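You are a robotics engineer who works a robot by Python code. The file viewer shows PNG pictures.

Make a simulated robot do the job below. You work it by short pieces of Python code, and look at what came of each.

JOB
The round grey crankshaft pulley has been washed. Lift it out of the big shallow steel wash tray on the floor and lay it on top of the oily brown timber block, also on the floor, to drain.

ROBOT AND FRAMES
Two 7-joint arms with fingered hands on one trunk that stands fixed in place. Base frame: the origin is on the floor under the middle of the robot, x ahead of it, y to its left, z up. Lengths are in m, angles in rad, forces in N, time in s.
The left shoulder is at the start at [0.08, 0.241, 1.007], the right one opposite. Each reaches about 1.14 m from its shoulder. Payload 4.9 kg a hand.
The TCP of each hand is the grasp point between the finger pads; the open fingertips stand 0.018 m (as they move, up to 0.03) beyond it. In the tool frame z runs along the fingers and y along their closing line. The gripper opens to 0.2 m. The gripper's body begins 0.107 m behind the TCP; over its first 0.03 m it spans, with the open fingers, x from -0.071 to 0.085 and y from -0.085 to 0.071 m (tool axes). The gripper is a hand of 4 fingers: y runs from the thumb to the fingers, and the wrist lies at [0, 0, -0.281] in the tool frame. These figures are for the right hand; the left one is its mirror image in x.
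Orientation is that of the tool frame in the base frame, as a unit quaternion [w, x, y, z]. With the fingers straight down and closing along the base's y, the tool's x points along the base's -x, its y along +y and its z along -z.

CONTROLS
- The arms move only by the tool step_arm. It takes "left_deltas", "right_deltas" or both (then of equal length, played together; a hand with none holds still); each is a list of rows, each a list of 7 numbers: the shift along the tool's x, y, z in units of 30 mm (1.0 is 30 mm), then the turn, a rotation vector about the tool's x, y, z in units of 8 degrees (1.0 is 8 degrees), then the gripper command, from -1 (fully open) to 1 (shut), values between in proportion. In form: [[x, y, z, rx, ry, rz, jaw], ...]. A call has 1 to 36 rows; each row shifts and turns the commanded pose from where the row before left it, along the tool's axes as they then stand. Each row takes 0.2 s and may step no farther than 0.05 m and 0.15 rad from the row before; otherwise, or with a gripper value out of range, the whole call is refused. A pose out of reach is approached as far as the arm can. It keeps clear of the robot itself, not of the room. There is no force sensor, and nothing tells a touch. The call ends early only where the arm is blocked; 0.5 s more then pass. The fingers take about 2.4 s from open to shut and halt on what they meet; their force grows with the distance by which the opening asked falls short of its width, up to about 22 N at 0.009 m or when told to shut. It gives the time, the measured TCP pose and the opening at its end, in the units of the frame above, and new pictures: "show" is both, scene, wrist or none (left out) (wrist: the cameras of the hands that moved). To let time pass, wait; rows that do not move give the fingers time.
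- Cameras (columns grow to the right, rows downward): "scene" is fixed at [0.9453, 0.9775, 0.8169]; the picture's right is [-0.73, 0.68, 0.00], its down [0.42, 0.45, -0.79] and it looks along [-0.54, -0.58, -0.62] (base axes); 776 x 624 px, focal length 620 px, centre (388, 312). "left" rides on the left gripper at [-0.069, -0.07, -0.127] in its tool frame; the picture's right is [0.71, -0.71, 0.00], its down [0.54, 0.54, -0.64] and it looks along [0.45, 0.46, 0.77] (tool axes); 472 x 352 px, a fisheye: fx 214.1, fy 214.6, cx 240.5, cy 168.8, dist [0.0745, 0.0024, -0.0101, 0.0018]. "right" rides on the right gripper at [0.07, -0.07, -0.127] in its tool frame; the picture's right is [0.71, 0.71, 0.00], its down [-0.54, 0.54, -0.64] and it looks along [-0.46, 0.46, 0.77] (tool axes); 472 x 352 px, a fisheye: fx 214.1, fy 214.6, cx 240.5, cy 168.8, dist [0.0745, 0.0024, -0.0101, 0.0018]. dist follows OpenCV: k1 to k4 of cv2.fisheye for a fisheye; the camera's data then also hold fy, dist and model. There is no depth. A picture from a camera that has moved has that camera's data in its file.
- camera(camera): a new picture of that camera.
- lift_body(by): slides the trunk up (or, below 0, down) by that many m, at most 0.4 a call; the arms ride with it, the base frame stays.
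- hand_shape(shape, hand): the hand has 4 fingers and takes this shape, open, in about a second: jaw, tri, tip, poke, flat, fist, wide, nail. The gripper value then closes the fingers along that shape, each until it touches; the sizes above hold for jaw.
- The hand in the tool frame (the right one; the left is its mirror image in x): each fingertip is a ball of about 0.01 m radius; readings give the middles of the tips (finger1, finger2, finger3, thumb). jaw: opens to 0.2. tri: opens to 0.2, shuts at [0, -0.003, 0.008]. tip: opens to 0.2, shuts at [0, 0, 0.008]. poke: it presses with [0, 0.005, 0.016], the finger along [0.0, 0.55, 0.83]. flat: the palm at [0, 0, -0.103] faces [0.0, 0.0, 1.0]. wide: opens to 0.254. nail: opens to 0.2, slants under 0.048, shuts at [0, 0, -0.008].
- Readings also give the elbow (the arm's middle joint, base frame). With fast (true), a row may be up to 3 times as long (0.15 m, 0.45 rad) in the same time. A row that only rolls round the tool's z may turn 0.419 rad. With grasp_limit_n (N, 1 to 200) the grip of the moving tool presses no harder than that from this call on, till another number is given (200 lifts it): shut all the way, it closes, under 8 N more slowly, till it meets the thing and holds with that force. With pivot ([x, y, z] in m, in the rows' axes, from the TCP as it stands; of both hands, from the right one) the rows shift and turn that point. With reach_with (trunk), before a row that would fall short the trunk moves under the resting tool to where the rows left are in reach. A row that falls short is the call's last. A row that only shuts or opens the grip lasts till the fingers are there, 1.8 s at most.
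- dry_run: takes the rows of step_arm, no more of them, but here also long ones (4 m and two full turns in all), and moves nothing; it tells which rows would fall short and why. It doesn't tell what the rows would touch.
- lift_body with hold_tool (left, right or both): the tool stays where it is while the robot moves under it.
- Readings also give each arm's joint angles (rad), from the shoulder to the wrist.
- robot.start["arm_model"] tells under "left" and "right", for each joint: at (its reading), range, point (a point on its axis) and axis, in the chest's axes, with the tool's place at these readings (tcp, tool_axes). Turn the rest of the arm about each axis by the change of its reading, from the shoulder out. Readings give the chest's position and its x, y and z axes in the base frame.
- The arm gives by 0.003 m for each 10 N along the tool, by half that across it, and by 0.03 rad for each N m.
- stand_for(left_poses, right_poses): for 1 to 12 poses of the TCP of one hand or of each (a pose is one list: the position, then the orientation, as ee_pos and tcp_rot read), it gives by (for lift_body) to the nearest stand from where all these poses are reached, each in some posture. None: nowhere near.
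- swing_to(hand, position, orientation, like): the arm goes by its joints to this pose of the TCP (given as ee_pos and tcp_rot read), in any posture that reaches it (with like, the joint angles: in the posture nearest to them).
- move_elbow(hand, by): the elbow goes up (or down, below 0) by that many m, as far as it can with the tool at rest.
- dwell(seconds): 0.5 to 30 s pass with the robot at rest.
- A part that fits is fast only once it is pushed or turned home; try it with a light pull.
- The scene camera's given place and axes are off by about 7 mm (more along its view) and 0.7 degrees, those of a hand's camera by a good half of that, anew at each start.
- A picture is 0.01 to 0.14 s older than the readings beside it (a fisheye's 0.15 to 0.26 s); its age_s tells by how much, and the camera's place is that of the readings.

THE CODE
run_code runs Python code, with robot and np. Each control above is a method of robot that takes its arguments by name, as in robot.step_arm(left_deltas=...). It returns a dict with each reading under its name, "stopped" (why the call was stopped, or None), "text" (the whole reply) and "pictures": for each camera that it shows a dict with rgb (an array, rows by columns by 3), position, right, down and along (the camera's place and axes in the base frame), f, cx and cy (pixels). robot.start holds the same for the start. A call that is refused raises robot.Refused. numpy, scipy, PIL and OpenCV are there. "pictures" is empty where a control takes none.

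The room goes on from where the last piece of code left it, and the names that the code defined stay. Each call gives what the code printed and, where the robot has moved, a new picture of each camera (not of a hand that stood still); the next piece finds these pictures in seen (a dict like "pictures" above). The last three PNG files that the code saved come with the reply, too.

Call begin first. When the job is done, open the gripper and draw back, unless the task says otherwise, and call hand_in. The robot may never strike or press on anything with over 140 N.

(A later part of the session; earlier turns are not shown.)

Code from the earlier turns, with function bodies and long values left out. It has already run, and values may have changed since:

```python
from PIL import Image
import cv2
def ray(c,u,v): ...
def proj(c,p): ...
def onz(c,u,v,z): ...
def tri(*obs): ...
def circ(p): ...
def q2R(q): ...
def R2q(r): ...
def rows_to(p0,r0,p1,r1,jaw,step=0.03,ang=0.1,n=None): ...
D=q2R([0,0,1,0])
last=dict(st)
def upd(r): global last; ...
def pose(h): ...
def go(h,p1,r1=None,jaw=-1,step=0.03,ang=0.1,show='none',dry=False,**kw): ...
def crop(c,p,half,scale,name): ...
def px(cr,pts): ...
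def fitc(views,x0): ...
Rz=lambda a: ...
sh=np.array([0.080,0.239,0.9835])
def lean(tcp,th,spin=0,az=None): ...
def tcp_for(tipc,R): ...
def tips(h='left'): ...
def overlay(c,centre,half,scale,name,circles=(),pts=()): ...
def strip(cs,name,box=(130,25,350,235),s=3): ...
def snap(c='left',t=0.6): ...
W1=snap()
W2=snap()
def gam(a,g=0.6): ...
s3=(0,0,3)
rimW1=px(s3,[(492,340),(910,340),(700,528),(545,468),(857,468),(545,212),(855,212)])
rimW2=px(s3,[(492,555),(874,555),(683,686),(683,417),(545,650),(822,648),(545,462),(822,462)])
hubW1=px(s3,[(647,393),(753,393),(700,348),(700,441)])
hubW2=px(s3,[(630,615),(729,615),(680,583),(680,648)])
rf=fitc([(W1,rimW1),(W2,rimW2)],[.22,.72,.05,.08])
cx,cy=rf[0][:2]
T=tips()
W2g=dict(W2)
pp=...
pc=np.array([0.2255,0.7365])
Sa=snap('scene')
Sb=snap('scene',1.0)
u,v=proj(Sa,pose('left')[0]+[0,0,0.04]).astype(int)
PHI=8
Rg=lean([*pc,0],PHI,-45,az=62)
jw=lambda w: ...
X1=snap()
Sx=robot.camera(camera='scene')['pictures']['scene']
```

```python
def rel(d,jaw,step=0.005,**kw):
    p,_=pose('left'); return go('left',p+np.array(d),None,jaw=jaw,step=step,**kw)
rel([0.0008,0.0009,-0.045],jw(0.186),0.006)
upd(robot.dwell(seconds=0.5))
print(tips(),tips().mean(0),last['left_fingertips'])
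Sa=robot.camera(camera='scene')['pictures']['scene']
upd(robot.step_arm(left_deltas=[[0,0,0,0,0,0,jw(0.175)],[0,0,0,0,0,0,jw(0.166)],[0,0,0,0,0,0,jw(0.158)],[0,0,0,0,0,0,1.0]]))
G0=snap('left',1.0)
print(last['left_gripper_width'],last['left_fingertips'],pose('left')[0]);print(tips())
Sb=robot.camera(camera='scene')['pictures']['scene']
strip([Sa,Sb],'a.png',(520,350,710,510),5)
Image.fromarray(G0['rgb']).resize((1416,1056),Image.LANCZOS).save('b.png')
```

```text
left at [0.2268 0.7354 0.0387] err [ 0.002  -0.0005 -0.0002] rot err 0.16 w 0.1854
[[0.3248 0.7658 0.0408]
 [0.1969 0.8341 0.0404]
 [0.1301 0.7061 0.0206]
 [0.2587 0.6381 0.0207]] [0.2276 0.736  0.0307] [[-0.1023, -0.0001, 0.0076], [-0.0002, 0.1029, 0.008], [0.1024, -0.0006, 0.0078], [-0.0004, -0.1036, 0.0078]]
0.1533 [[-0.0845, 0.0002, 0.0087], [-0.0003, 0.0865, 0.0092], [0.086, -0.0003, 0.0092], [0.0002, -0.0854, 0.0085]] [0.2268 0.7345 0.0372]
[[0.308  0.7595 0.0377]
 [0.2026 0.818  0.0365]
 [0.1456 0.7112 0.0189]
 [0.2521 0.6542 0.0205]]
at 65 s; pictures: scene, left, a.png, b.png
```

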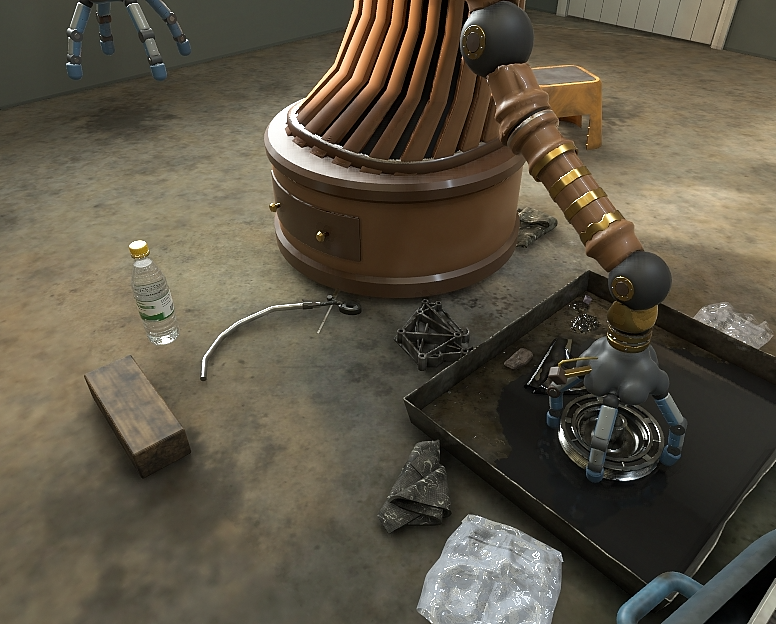

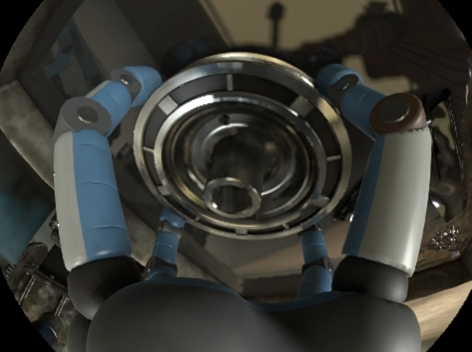

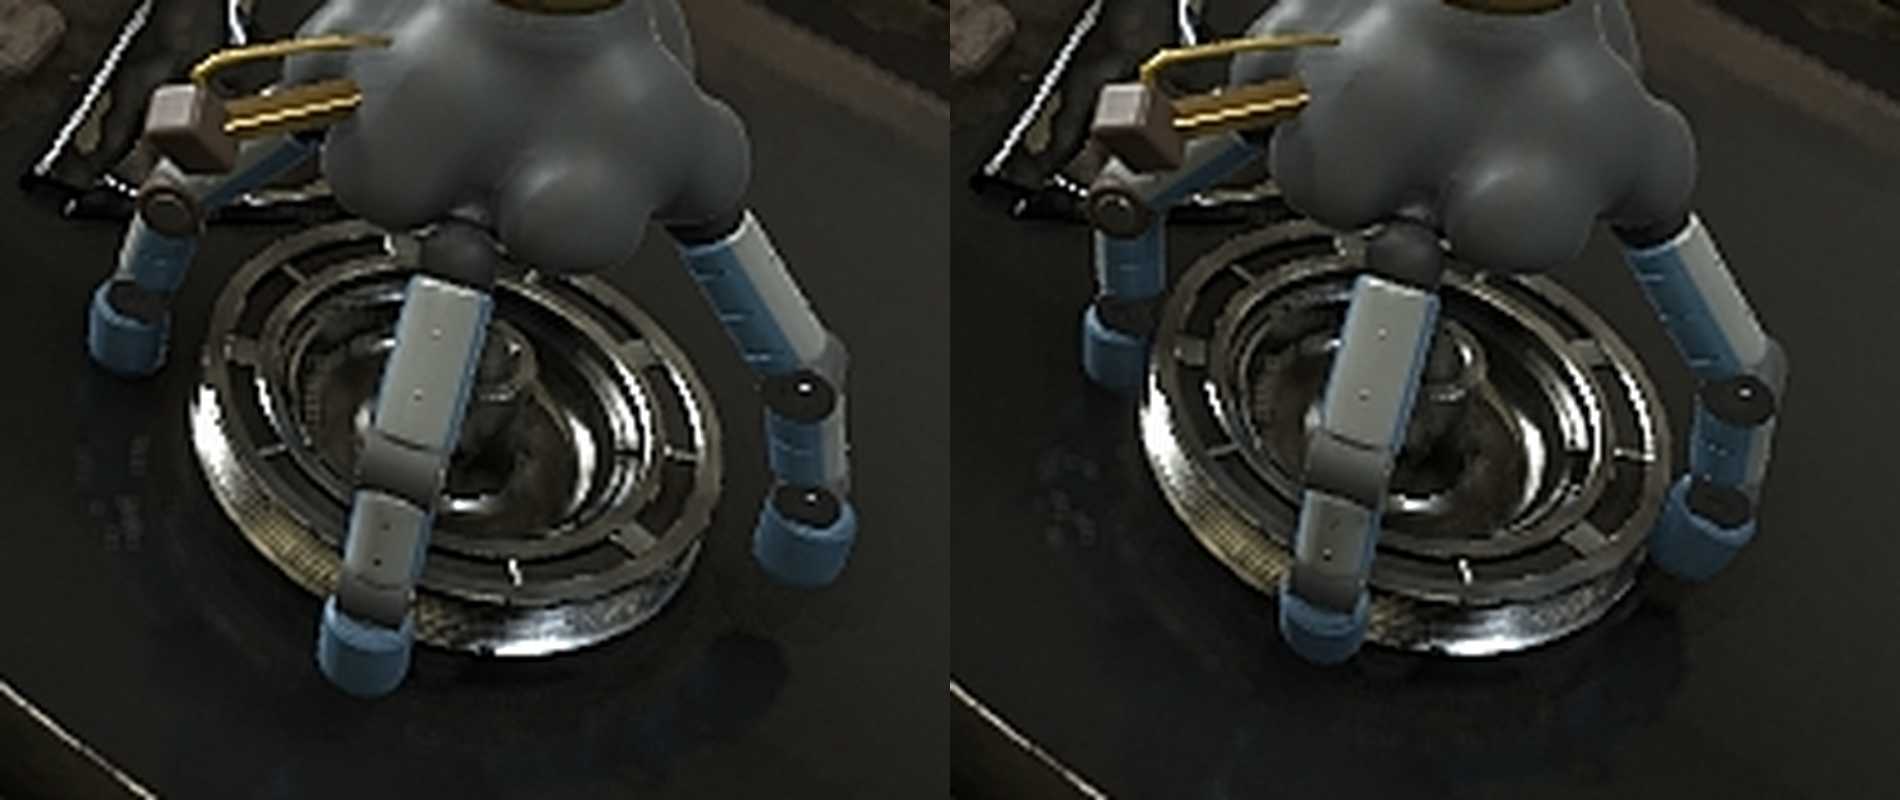

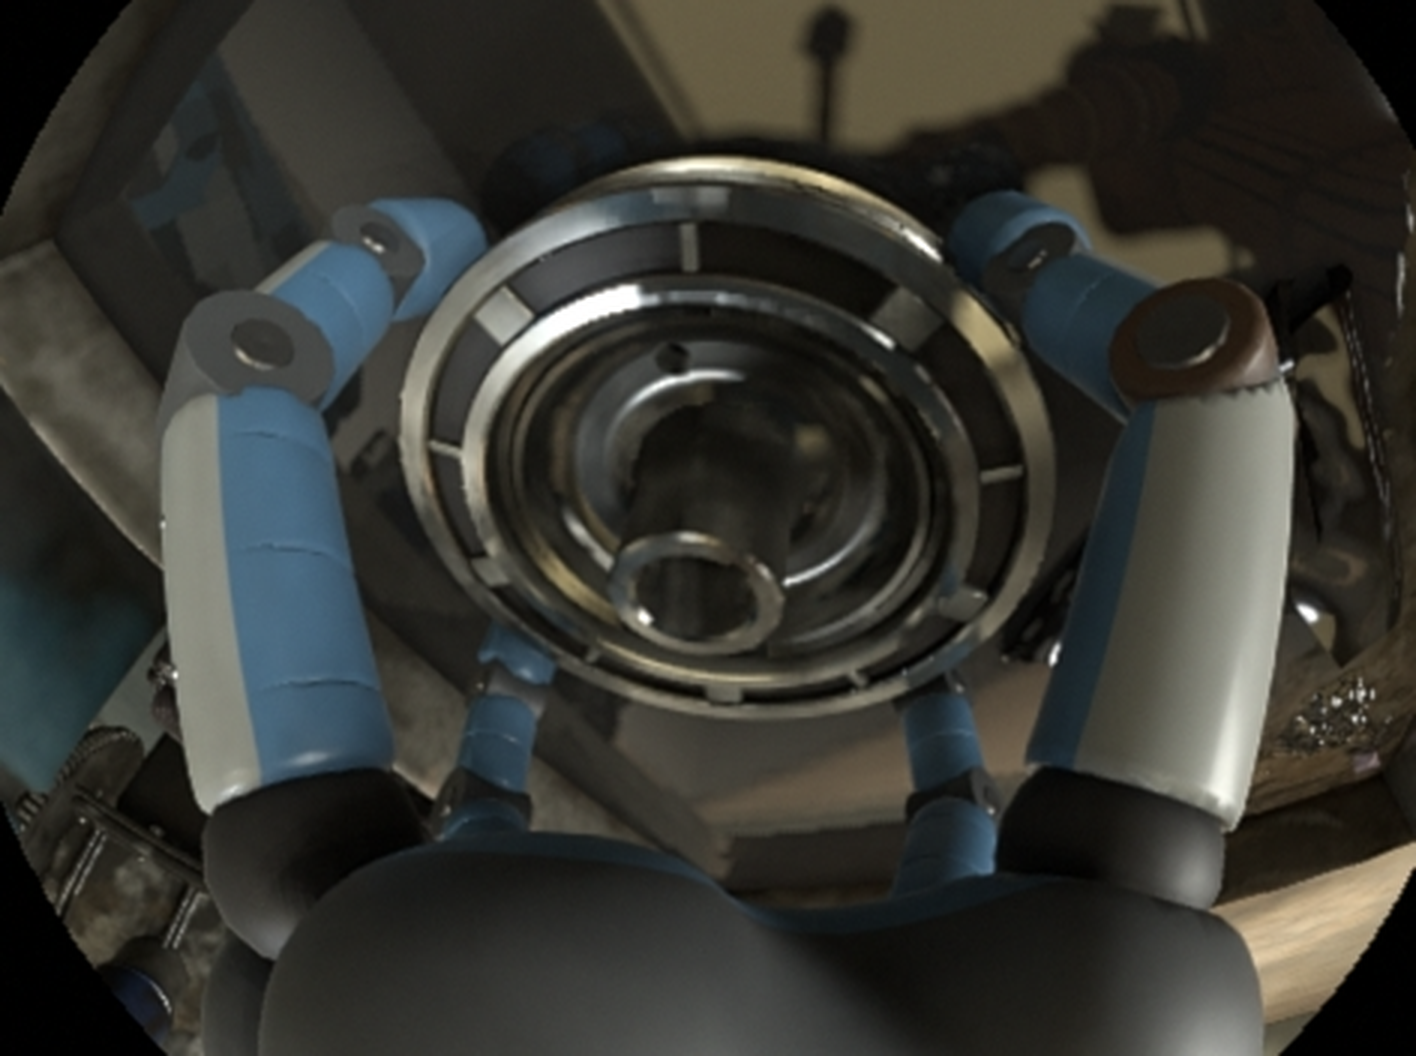

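```python
G0pose=pose('left')
rel([0,0,0.012],1,0.002)
G1=snap('left',0.6)
print(last['left_gripper_width'],last['left_fingertips'],pose('left')[0])
G2=snap('left',3)
print(last['left_gripper_width'],last['left_fingertips'],pose('left')[0])
strip([G0,G1,G2],'a.png',(110,35,380,255),2)
Sc=robot.camera(camera='scene')['pictures']['scene']
strip([Sb,Sc],'b.png',(520,350,710,510),5)
def flow(a,b,box=(140,65,345,235)):
    A=cv2.cvtColor(a['rgb'],cv2.COLOR_RGB2GRAY);B=cv2.cvtColor(b['rgb'],cv2.COLOR_RGB2GRAY)
    p0=np.float32([[168,105],[229,82],[302,106],[334,158],[321,201],[241,231],[163,190],[149,149],[224,119],[232,198]]).reshape(-1,1,2)
    p1,s,e=cv2.calcOpticalFlowPyrLK(A,B,p0,None,winSize=(17,17),maxLevel=2)
    return (p1-p0).reshape(-1,2).round(1).tolist()
print(flow(G0,G1));print(flow(G1,G2))
```

```text
left at [0.2271 0.736  0.0466] err [ 0.0003  0.0015 -0.0026] rot err 0.34 w 0.1532
0.1532 [[-0.0853, -0.001, 0.0084], [0.0009, 0.0866, 0.0094], [0.0875, -0.0014, 0.0086], [0.0002, -0.0854, 0.0085]] [0.227  0.736  0.0466]
0.1532 [[-0.0853, -0.001, 0.0084], [0.0009, 0.0866, 0.0094], [0.0875, -0.0014, 0.0086], [0.0002, -0.0854, 0.0085]] [0.227  0.736  0.0465]
[[3.0999999046325684, -4.199999809265137], [-18.799999237060547, 13.800000190734863], [-13.600000381469727, -4.0], [-2.700000047683716, -8.199999809265137], [1.7999999523162842, -4.400000095367432], [1.899999976158142, -1.7999999523162842], [3.5, -2.5999999046325684], [4.0, -4.099999904632568], [-0.0, -4.5], [-1.7000000476837158, -4.900000095367432]]
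[[-0.4000000059604645, 0.0], [-0.0, 0.10000000149011612], [0.20000000298023224, 0.5], [-0.20000000298023224, 0.4000000059604645], [-0.8999999761581421, 0.800000011920929], [0.20000000298023224, 0.30000001192092896], [-0.20000000298023224, 0.10000000149011612], [0.0, 0.0], [0.0, 0.0], [0.5, -0.5]]
at 70 s; pictures: scene, left, a.png, b.png
```

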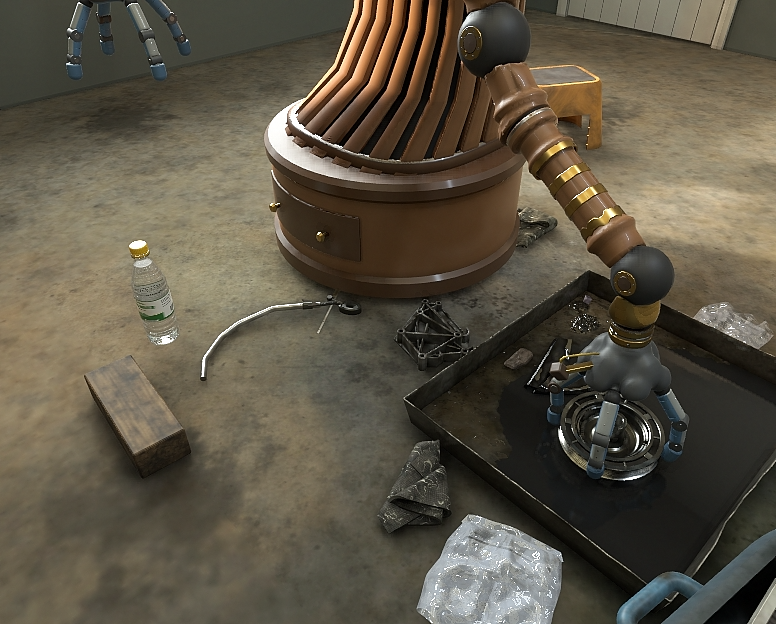

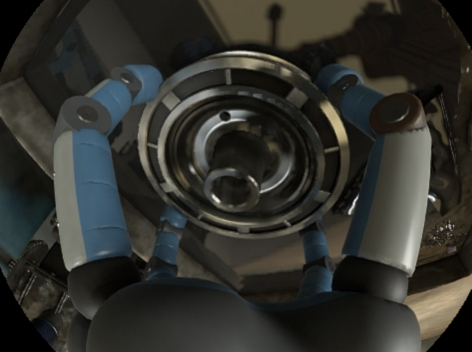

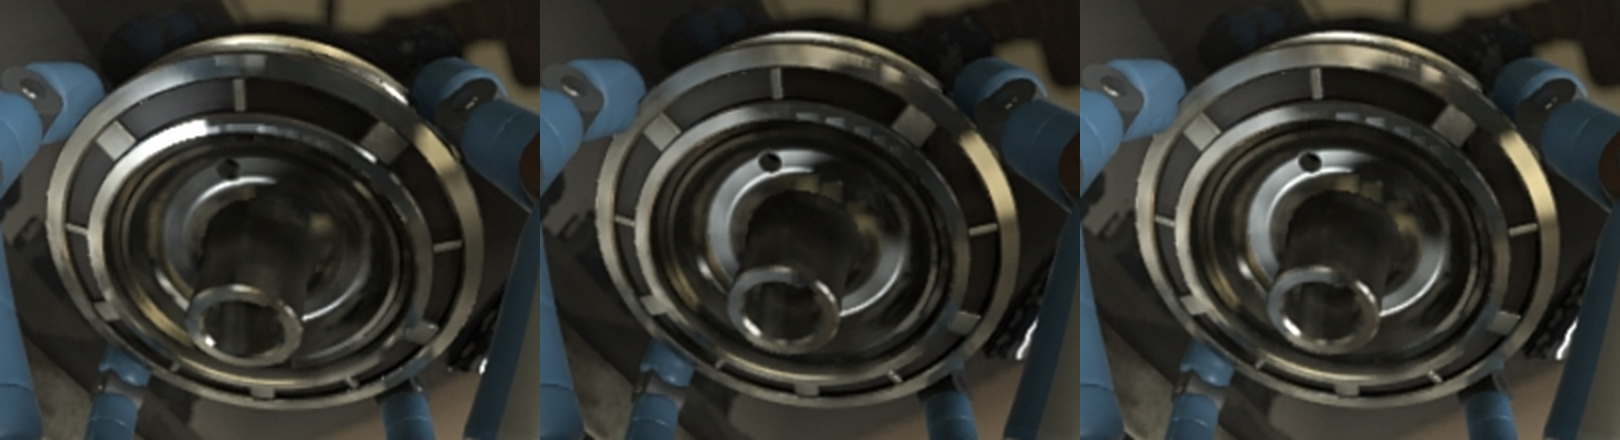

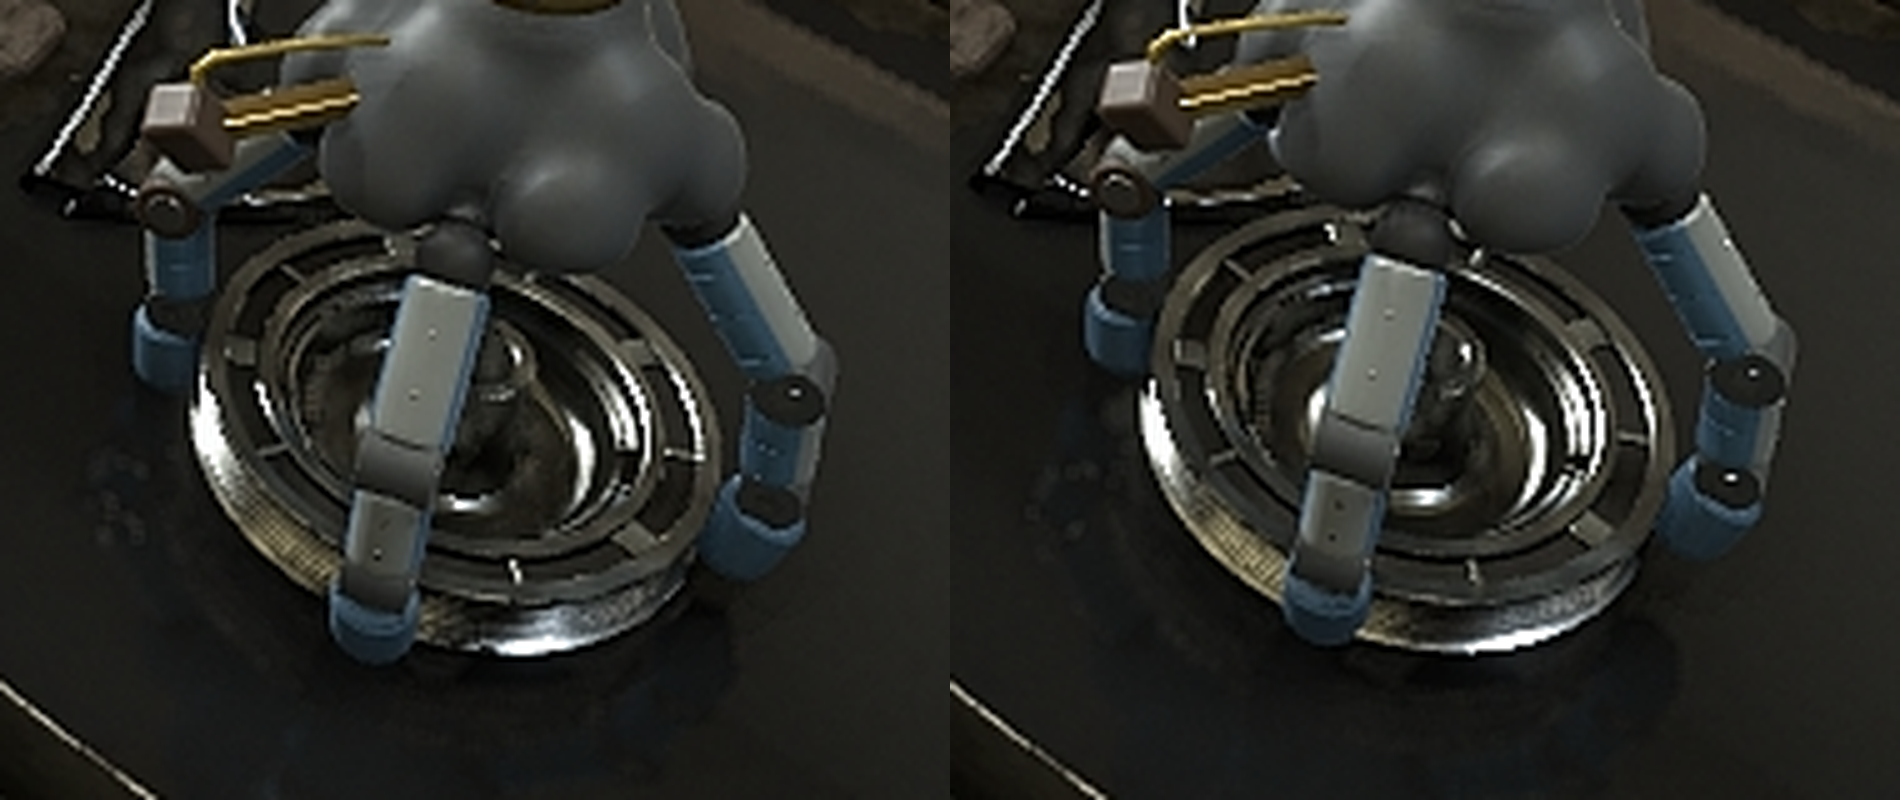

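```python
rel([0,0,-0.012],1,0.002)
upd(robot.dwell(seconds=0.5))
upd(robot.step_arm(left_deltas=[[0,0,0,0,0,0,jw(0.15)],[0,0,0,0,0,0,jw(0.16)],[0,0,0,0,0,0,jw(0.184)]]))
upd(robot.dwell(seconds=0.5))
Rl=Rz(62-45)*D
go('left',[*pc,0.045],Rl,jaw=jw(0.184),ang=0.03)
X2=snap()
print(tips(),tips().mean(0))
overlay(X2,[*pc,0.06],160,4,'a.png',[(*pc,0.073,0.019),(*pc,0.053,0.079)],tips())
```

```text
left at [0.2264 0.7368 0.0377] err [-0.0006  0.0008  0.0032] rot err 0.92 w 0.1522
left at [0.225  0.7357 0.0465] err [-0.0005 -0.0008  0.0015] rot err 0.19 w 0.1853
[[0.3229 0.7643 0.0354]
 [0.1948 0.8331 0.0388]
 [0.1273 0.7058 0.0384]
 [0.2542 0.6383 0.0382]] [0.2248 0.7354 0.0377]
a.png 79 13 4
at 77 s; pictures: scene, left, a.png
```

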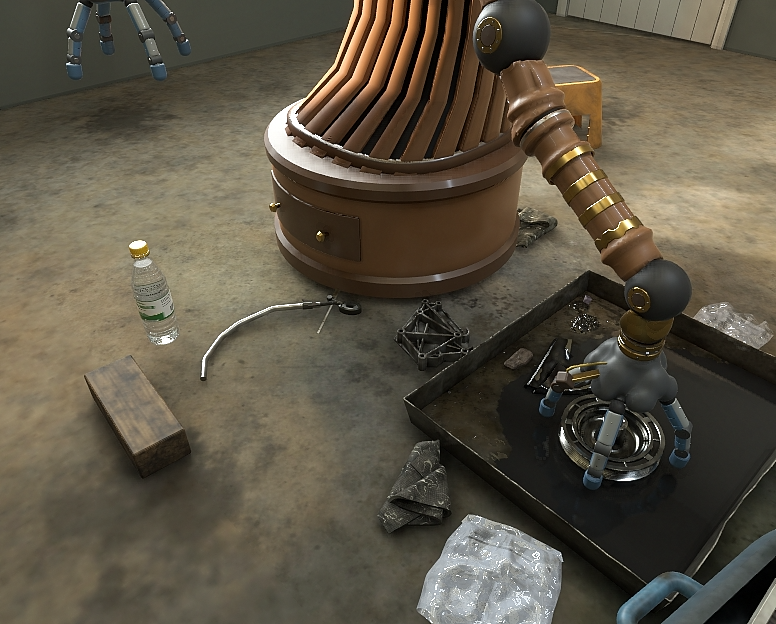

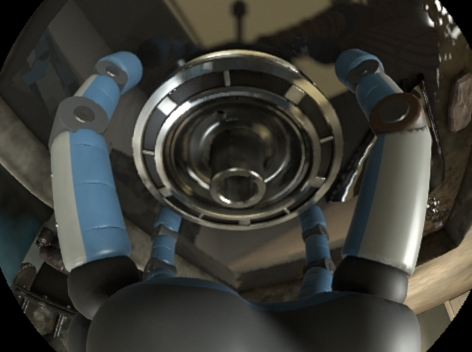

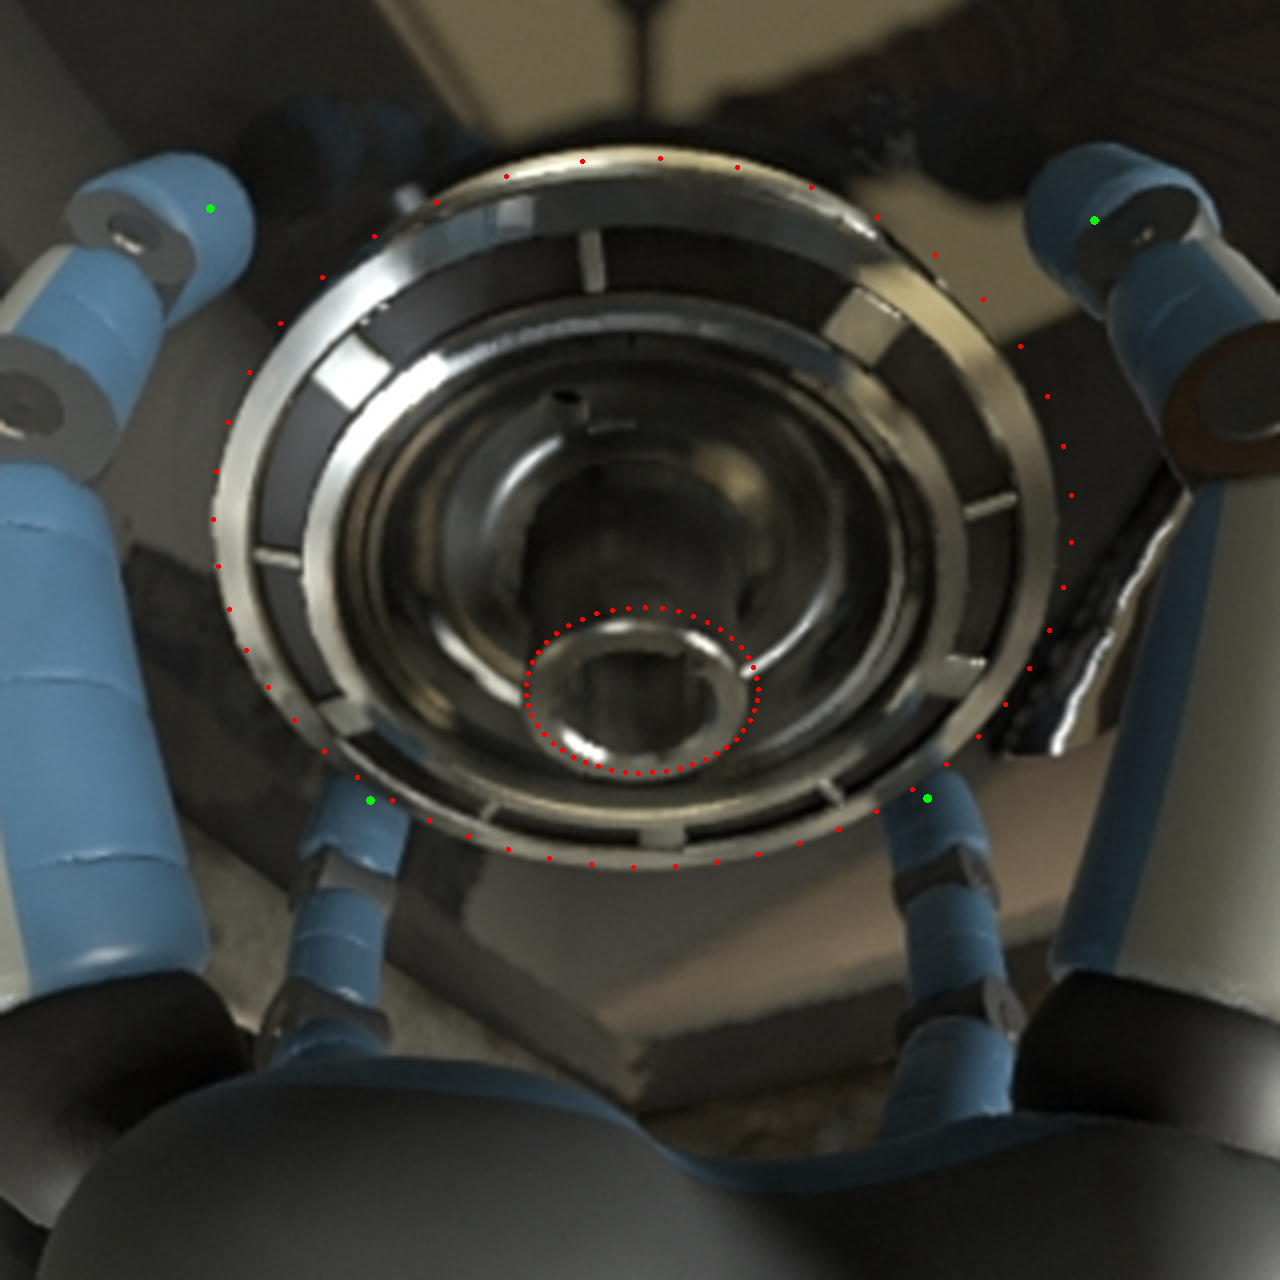

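```python
rel([0.001,0.002,-0.016],jw(0.184),0.004)
upd(robot.dwell(seconds=0.5))
print(pose('left')[0],tips()[:,2],np.array(last['left_fingertips'])[:,2])
for i in range(3):
    upd(robot.step_arm(left_deltas=[[0,0,0.0025/0.03,0,0,0,jw(0.184)]]))
    upd(robot.dwell(seconds=0.5))
    print(pose('left')[0],tips()[:,2],np.array(last['left_fingertips'])[:,2],last['stopped'])
X3=robot.camera(camera='left')['pictures']['left']
Sa=robot.camera(camera='scene')['pictures']['scene']
Sg=dict(Sa);Sg['rgb']=gam(Sa['rgb'],0.55)
strip([Sg],'a.png',(520,350,710,520),6)
Image.fromarray(gam(X3['rgb'])).resize((1416,1056),Image.LANCZOS).save('b.png')
```

```text
left at [0.2281 0.7372 0.0303] err [ 0.0021 -0.0003  0.    ] rot err 0.11 w 0.1853
[0.227  0.7365 0.0297] [0.0188 0.0222 0.0218 0.0216] [0.0105 0.0078 0.0083 0.0078]
[0.2267 0.7361 0.028 ] [0.0171 0.0205 0.0201 0.0199] [0.0105 0.0078 0.0083 0.0078] None
[0.2266 0.7368 0.0234] [0.0125 0.0159 0.0155 0.0153] [0.0105 0.0078 0.0083 0.0078] None
[0.2276 0.7363 0.0219] [0.0112 0.0143 0.0138 0.0139] [0.0105 0.0078 0.0083 0.0078] None
at 82 s; pictures: scene, left, a.png, b.png
```

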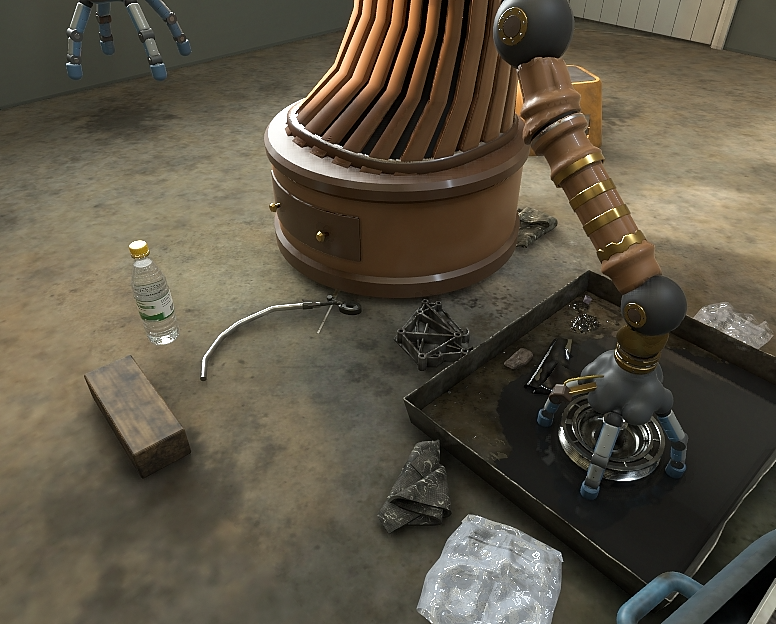

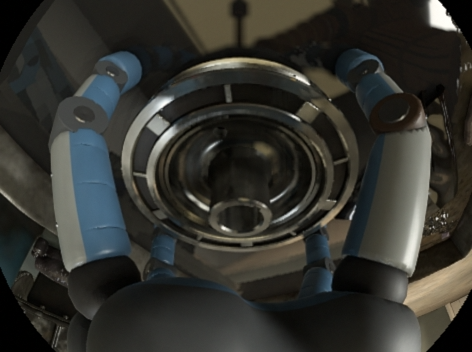

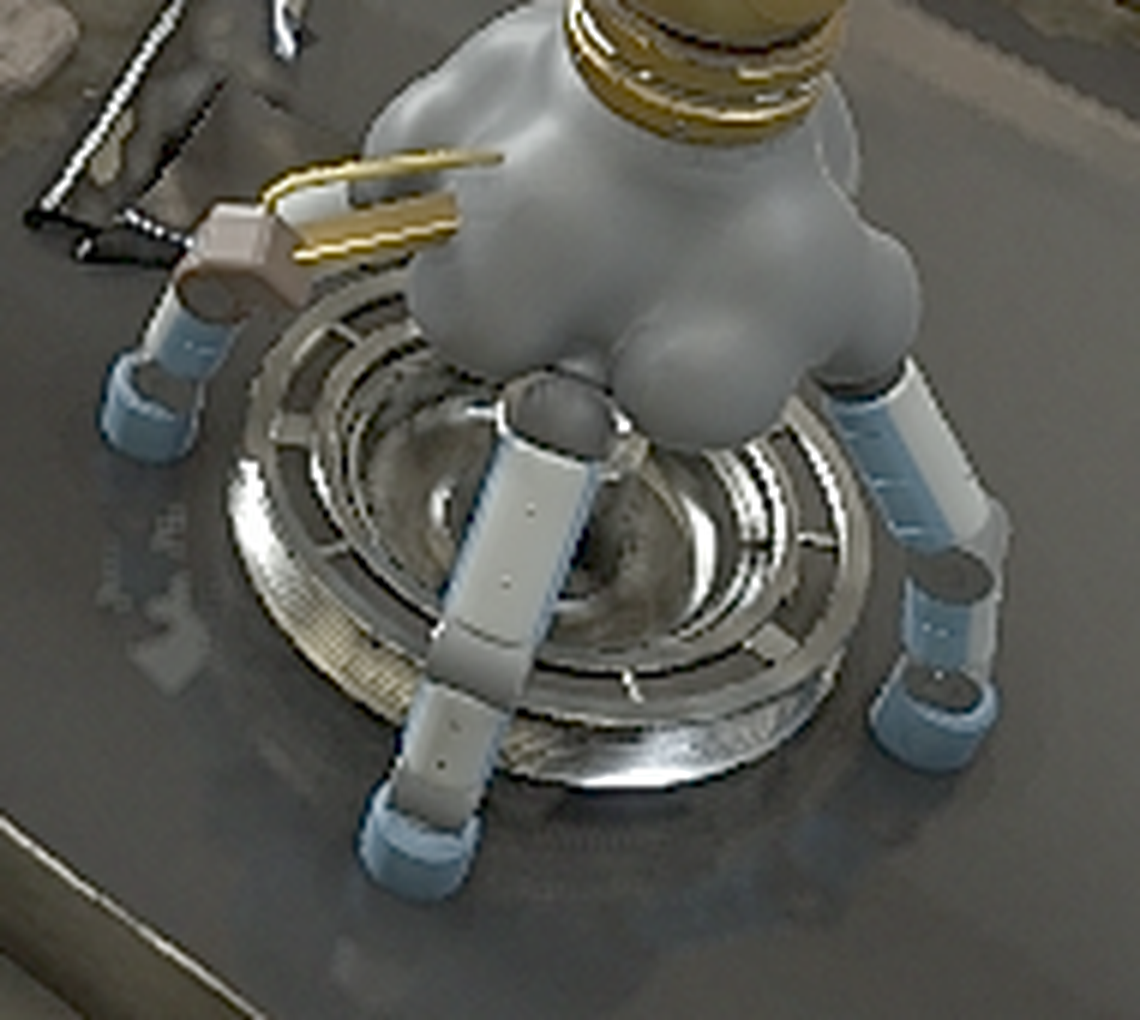

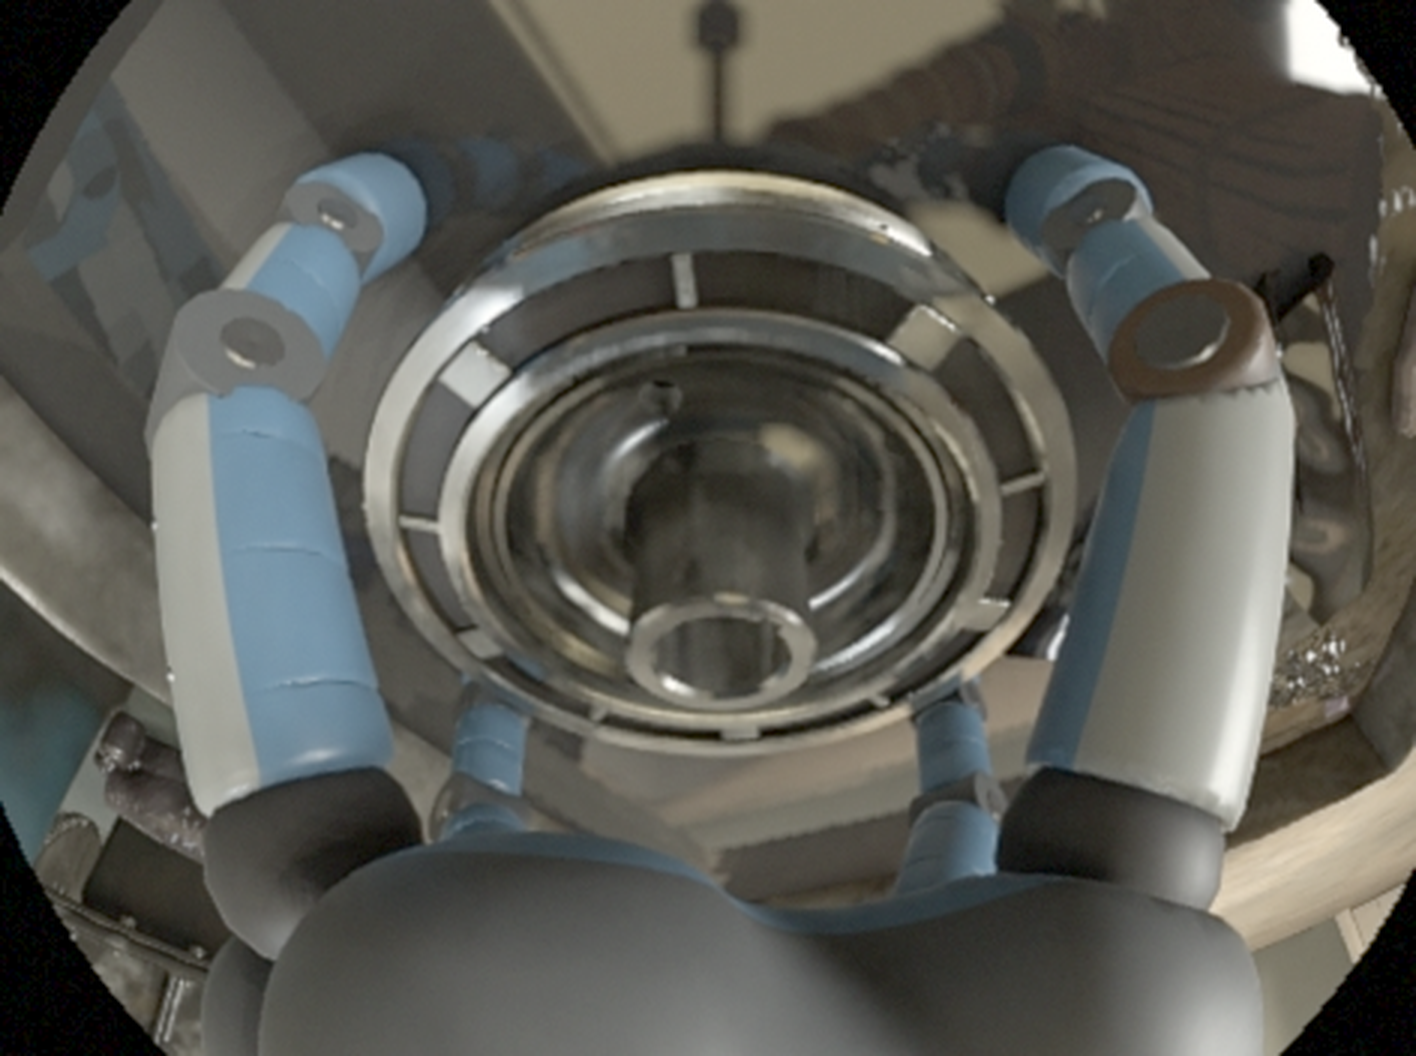

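```python
upd(robot.step_arm(left_deltas=[[0,0,-0.002/0.03,0,0,0,jw(0.184)]]))
upd(robot.step_arm(left_deltas=[[0,0,0,0,0,0,jw(0.175)],[0,0,0,0,0,0,jw(0.166)],[0,0,0,0,0,0,jw(0.158)],[0,0,0,0,0,0,1.0]]))
G0=snap('left',1.0);G0pose=pose('left')
print(last['left_gripper_width'],last['left_fingertips'],pose('left')[0]);print(tips())
Sb=robot.camera(camera='scene')['pictures']['scene']
rel([0,0,0.016],1,0.002)
G1=snap('left',0.6)
print(last['left_gripper_width'],last['left_fingertips'],pose('left')[0])
G2=snap('left',3)
print(last['left_gripper_width'],last['left_fingertips'],pose('left')[0])
strip([G0,G1,G2],'a.png',(110,35,380,265),2)
Sc=robot.camera(camera='scene')['pictures']['scene']
strip([Sb,Sc],'b.png',(520,350,710,510),5)
```

```text
0.1343 [[-0.0736, 0.0008, 0.0074], [-0.001, 0.075, 0.007], [0.0746, 0.0022, 0.0072], [-0.0001, -0.0801, 0.0067]] [0.2279 0.7366 0.0223]
[[0.2981 0.7588 0.0149]
 [0.207  0.8087 0.0156]
 [0.1559 0.717  0.0151]
 [0.2513 0.66   0.0153]]
left at [0.2256 0.7362 0.0406] err [-0.0023 -0.0004  0.0023] rot err 0.43 w 0.1304
0.1304 [[-0.0723, 0.0019, 0.0066], [0.0001, 0.0681, 0.0048], [0.0689, 0.0018, 0.0058], [-0.0001, -0.0801, 0.0067]] [0.2255 0.7363 0.0407]
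0.1304 [[-0.0723, 0.0019, 0.0066], [0.0001, 0.0681, 0.0048], [0.0689, 0.0018, 0.0058], [-0.0001, -0.0801, 0.0067]] [0.2255 0.7363 0.0406]
at 93 s; pictures: scene, left, a.png, b.png
```

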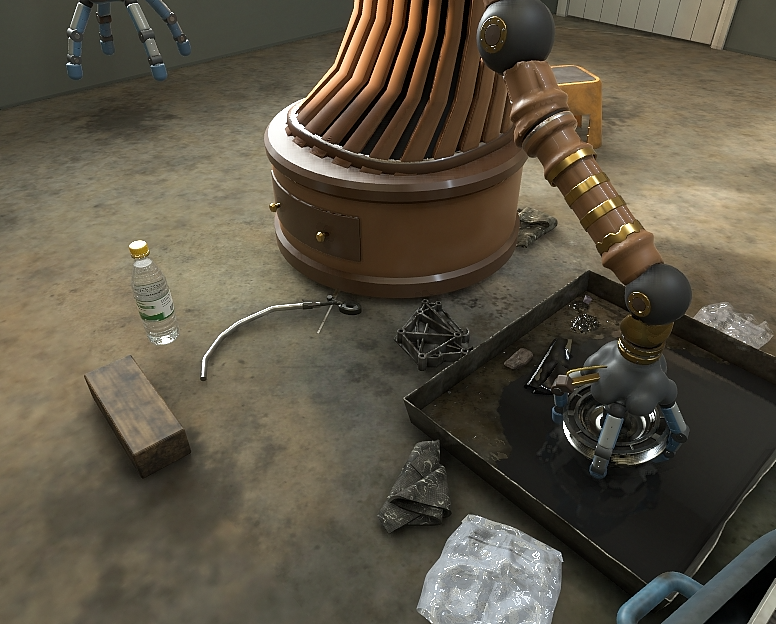

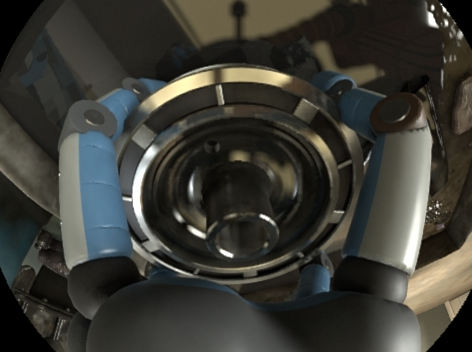

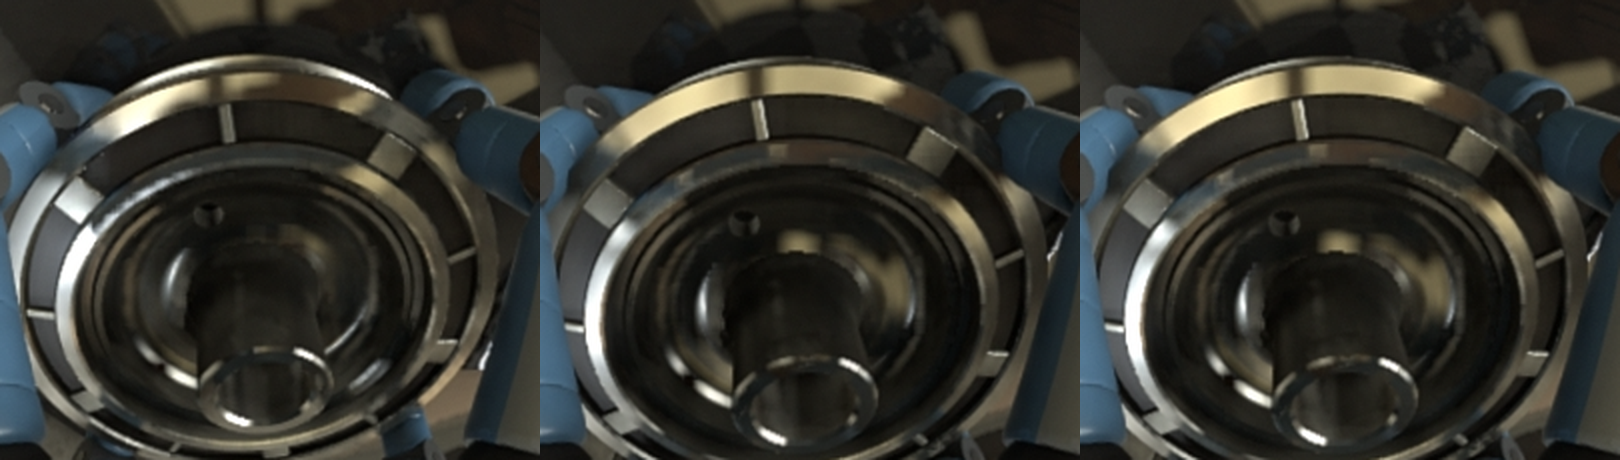

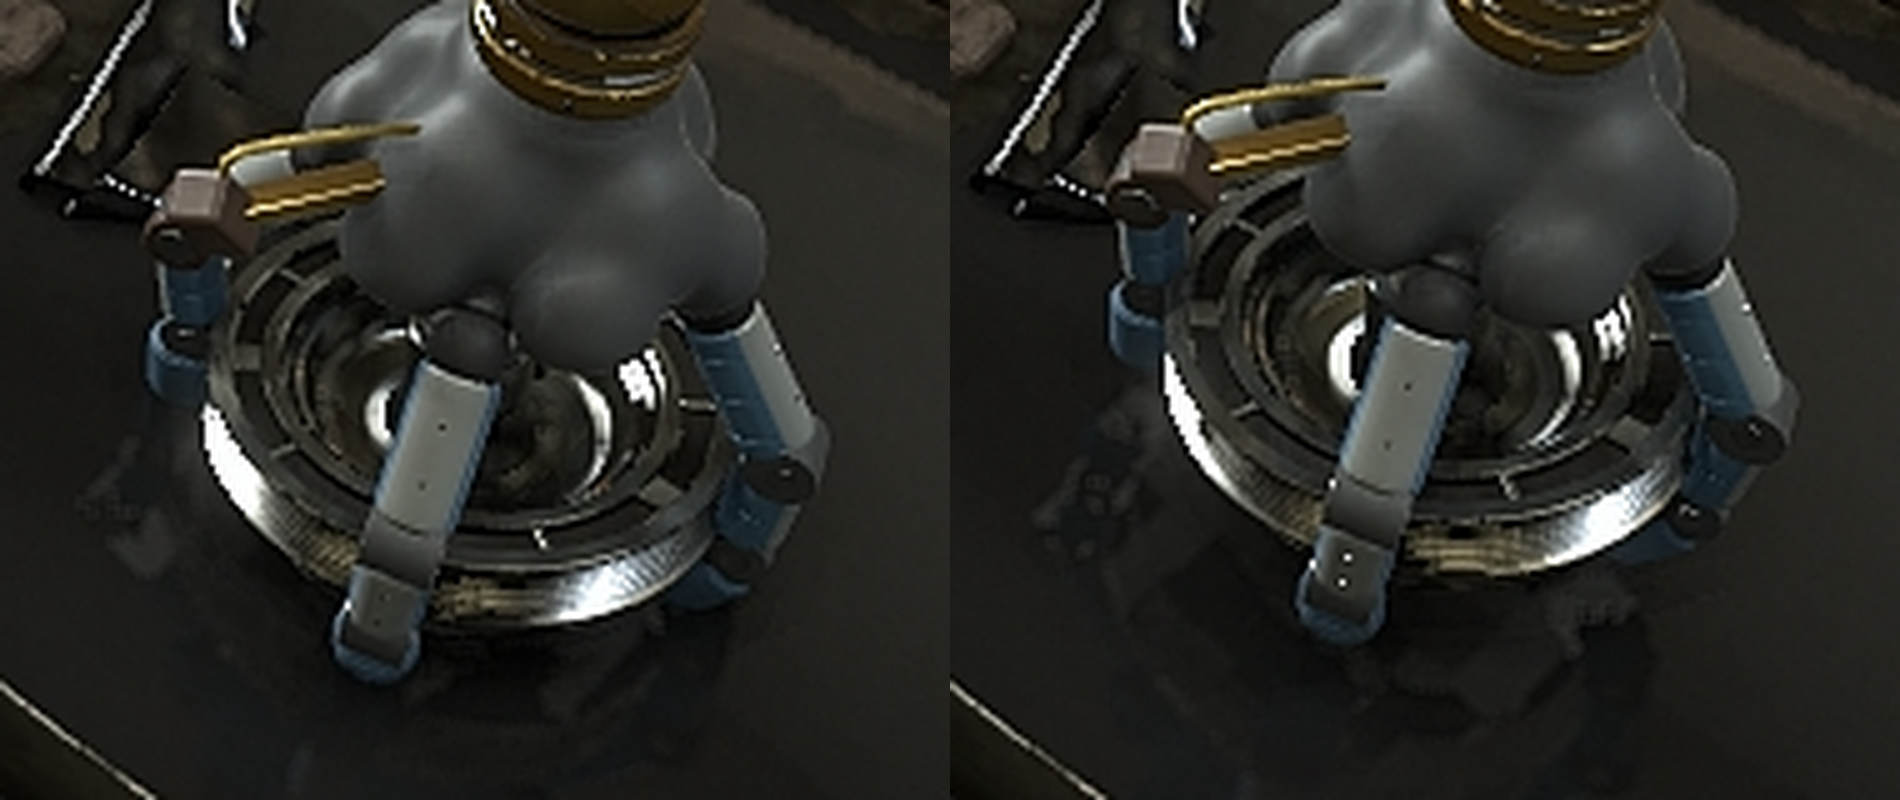

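```python
Image.fromarray(gam(G2['rgb'],0.7)).crop((100,40,380,300)).resize((1400,1300),Image.LANCZOS).save('a.png')
Image.fromarray(gam(Sc['rgb'],0.7)).crop((540,360,700,490)).resize((1280,1040),Image.LANCZOS).save('b.png')
print(last['text'])
```

```text
time_s: 92.8
left_ee_pos: [0.2255, 0.7363, 0.0406]
left_tcp_rot: [-0.002, -0.148, 0.989, -0.001]
left_gripper_width: 0.1304
left_shape: jaw
left_fingertips: [[-0.0723, 0.0019, 0.0066], [0.0001, 0.0681, 0.0048], [0.0689, 0.0018, 0.0058], [-0.0001, -0.0801, 0.0067]]
left_joint angles: [0.991, 0.361, 0.576, 0.693, -0.229, -1.012, 0.452]
left_elbow: [0.167, 0.4121, 0.5789]
right_ee_pos: [0.4501, -0.2787, 0.4553]
right_tcp_rot: [0.001, 0.0, 1.0, 0.0]
right_gripper_width: 0.1996
right_shape: jaw
right_fingertips: [[0.1095, 0.0, 0.008], [0.0004, 0.1091, 0.0083], [-0.1092, 0.0004, 0.008], [0.0003, -0.11, 0.0073]]
right_joint angles: [1.243, 1.293, -2.093, 2.258, 1.012, -1.37, -0.422]
right_elbow: [0.2535, -0.6296, 0.8407]
trunk travel left (down, up): [0.0, 0.84]
chest position: [0.0016, 0.0031, 0.9817]
chest axes: [[1.0, 0.0, -0.003], [0.0, 1.0, -0.0022], [0.003, 0.0022, 1.0]]
at 93 s; pictures: a.png, b.png
```

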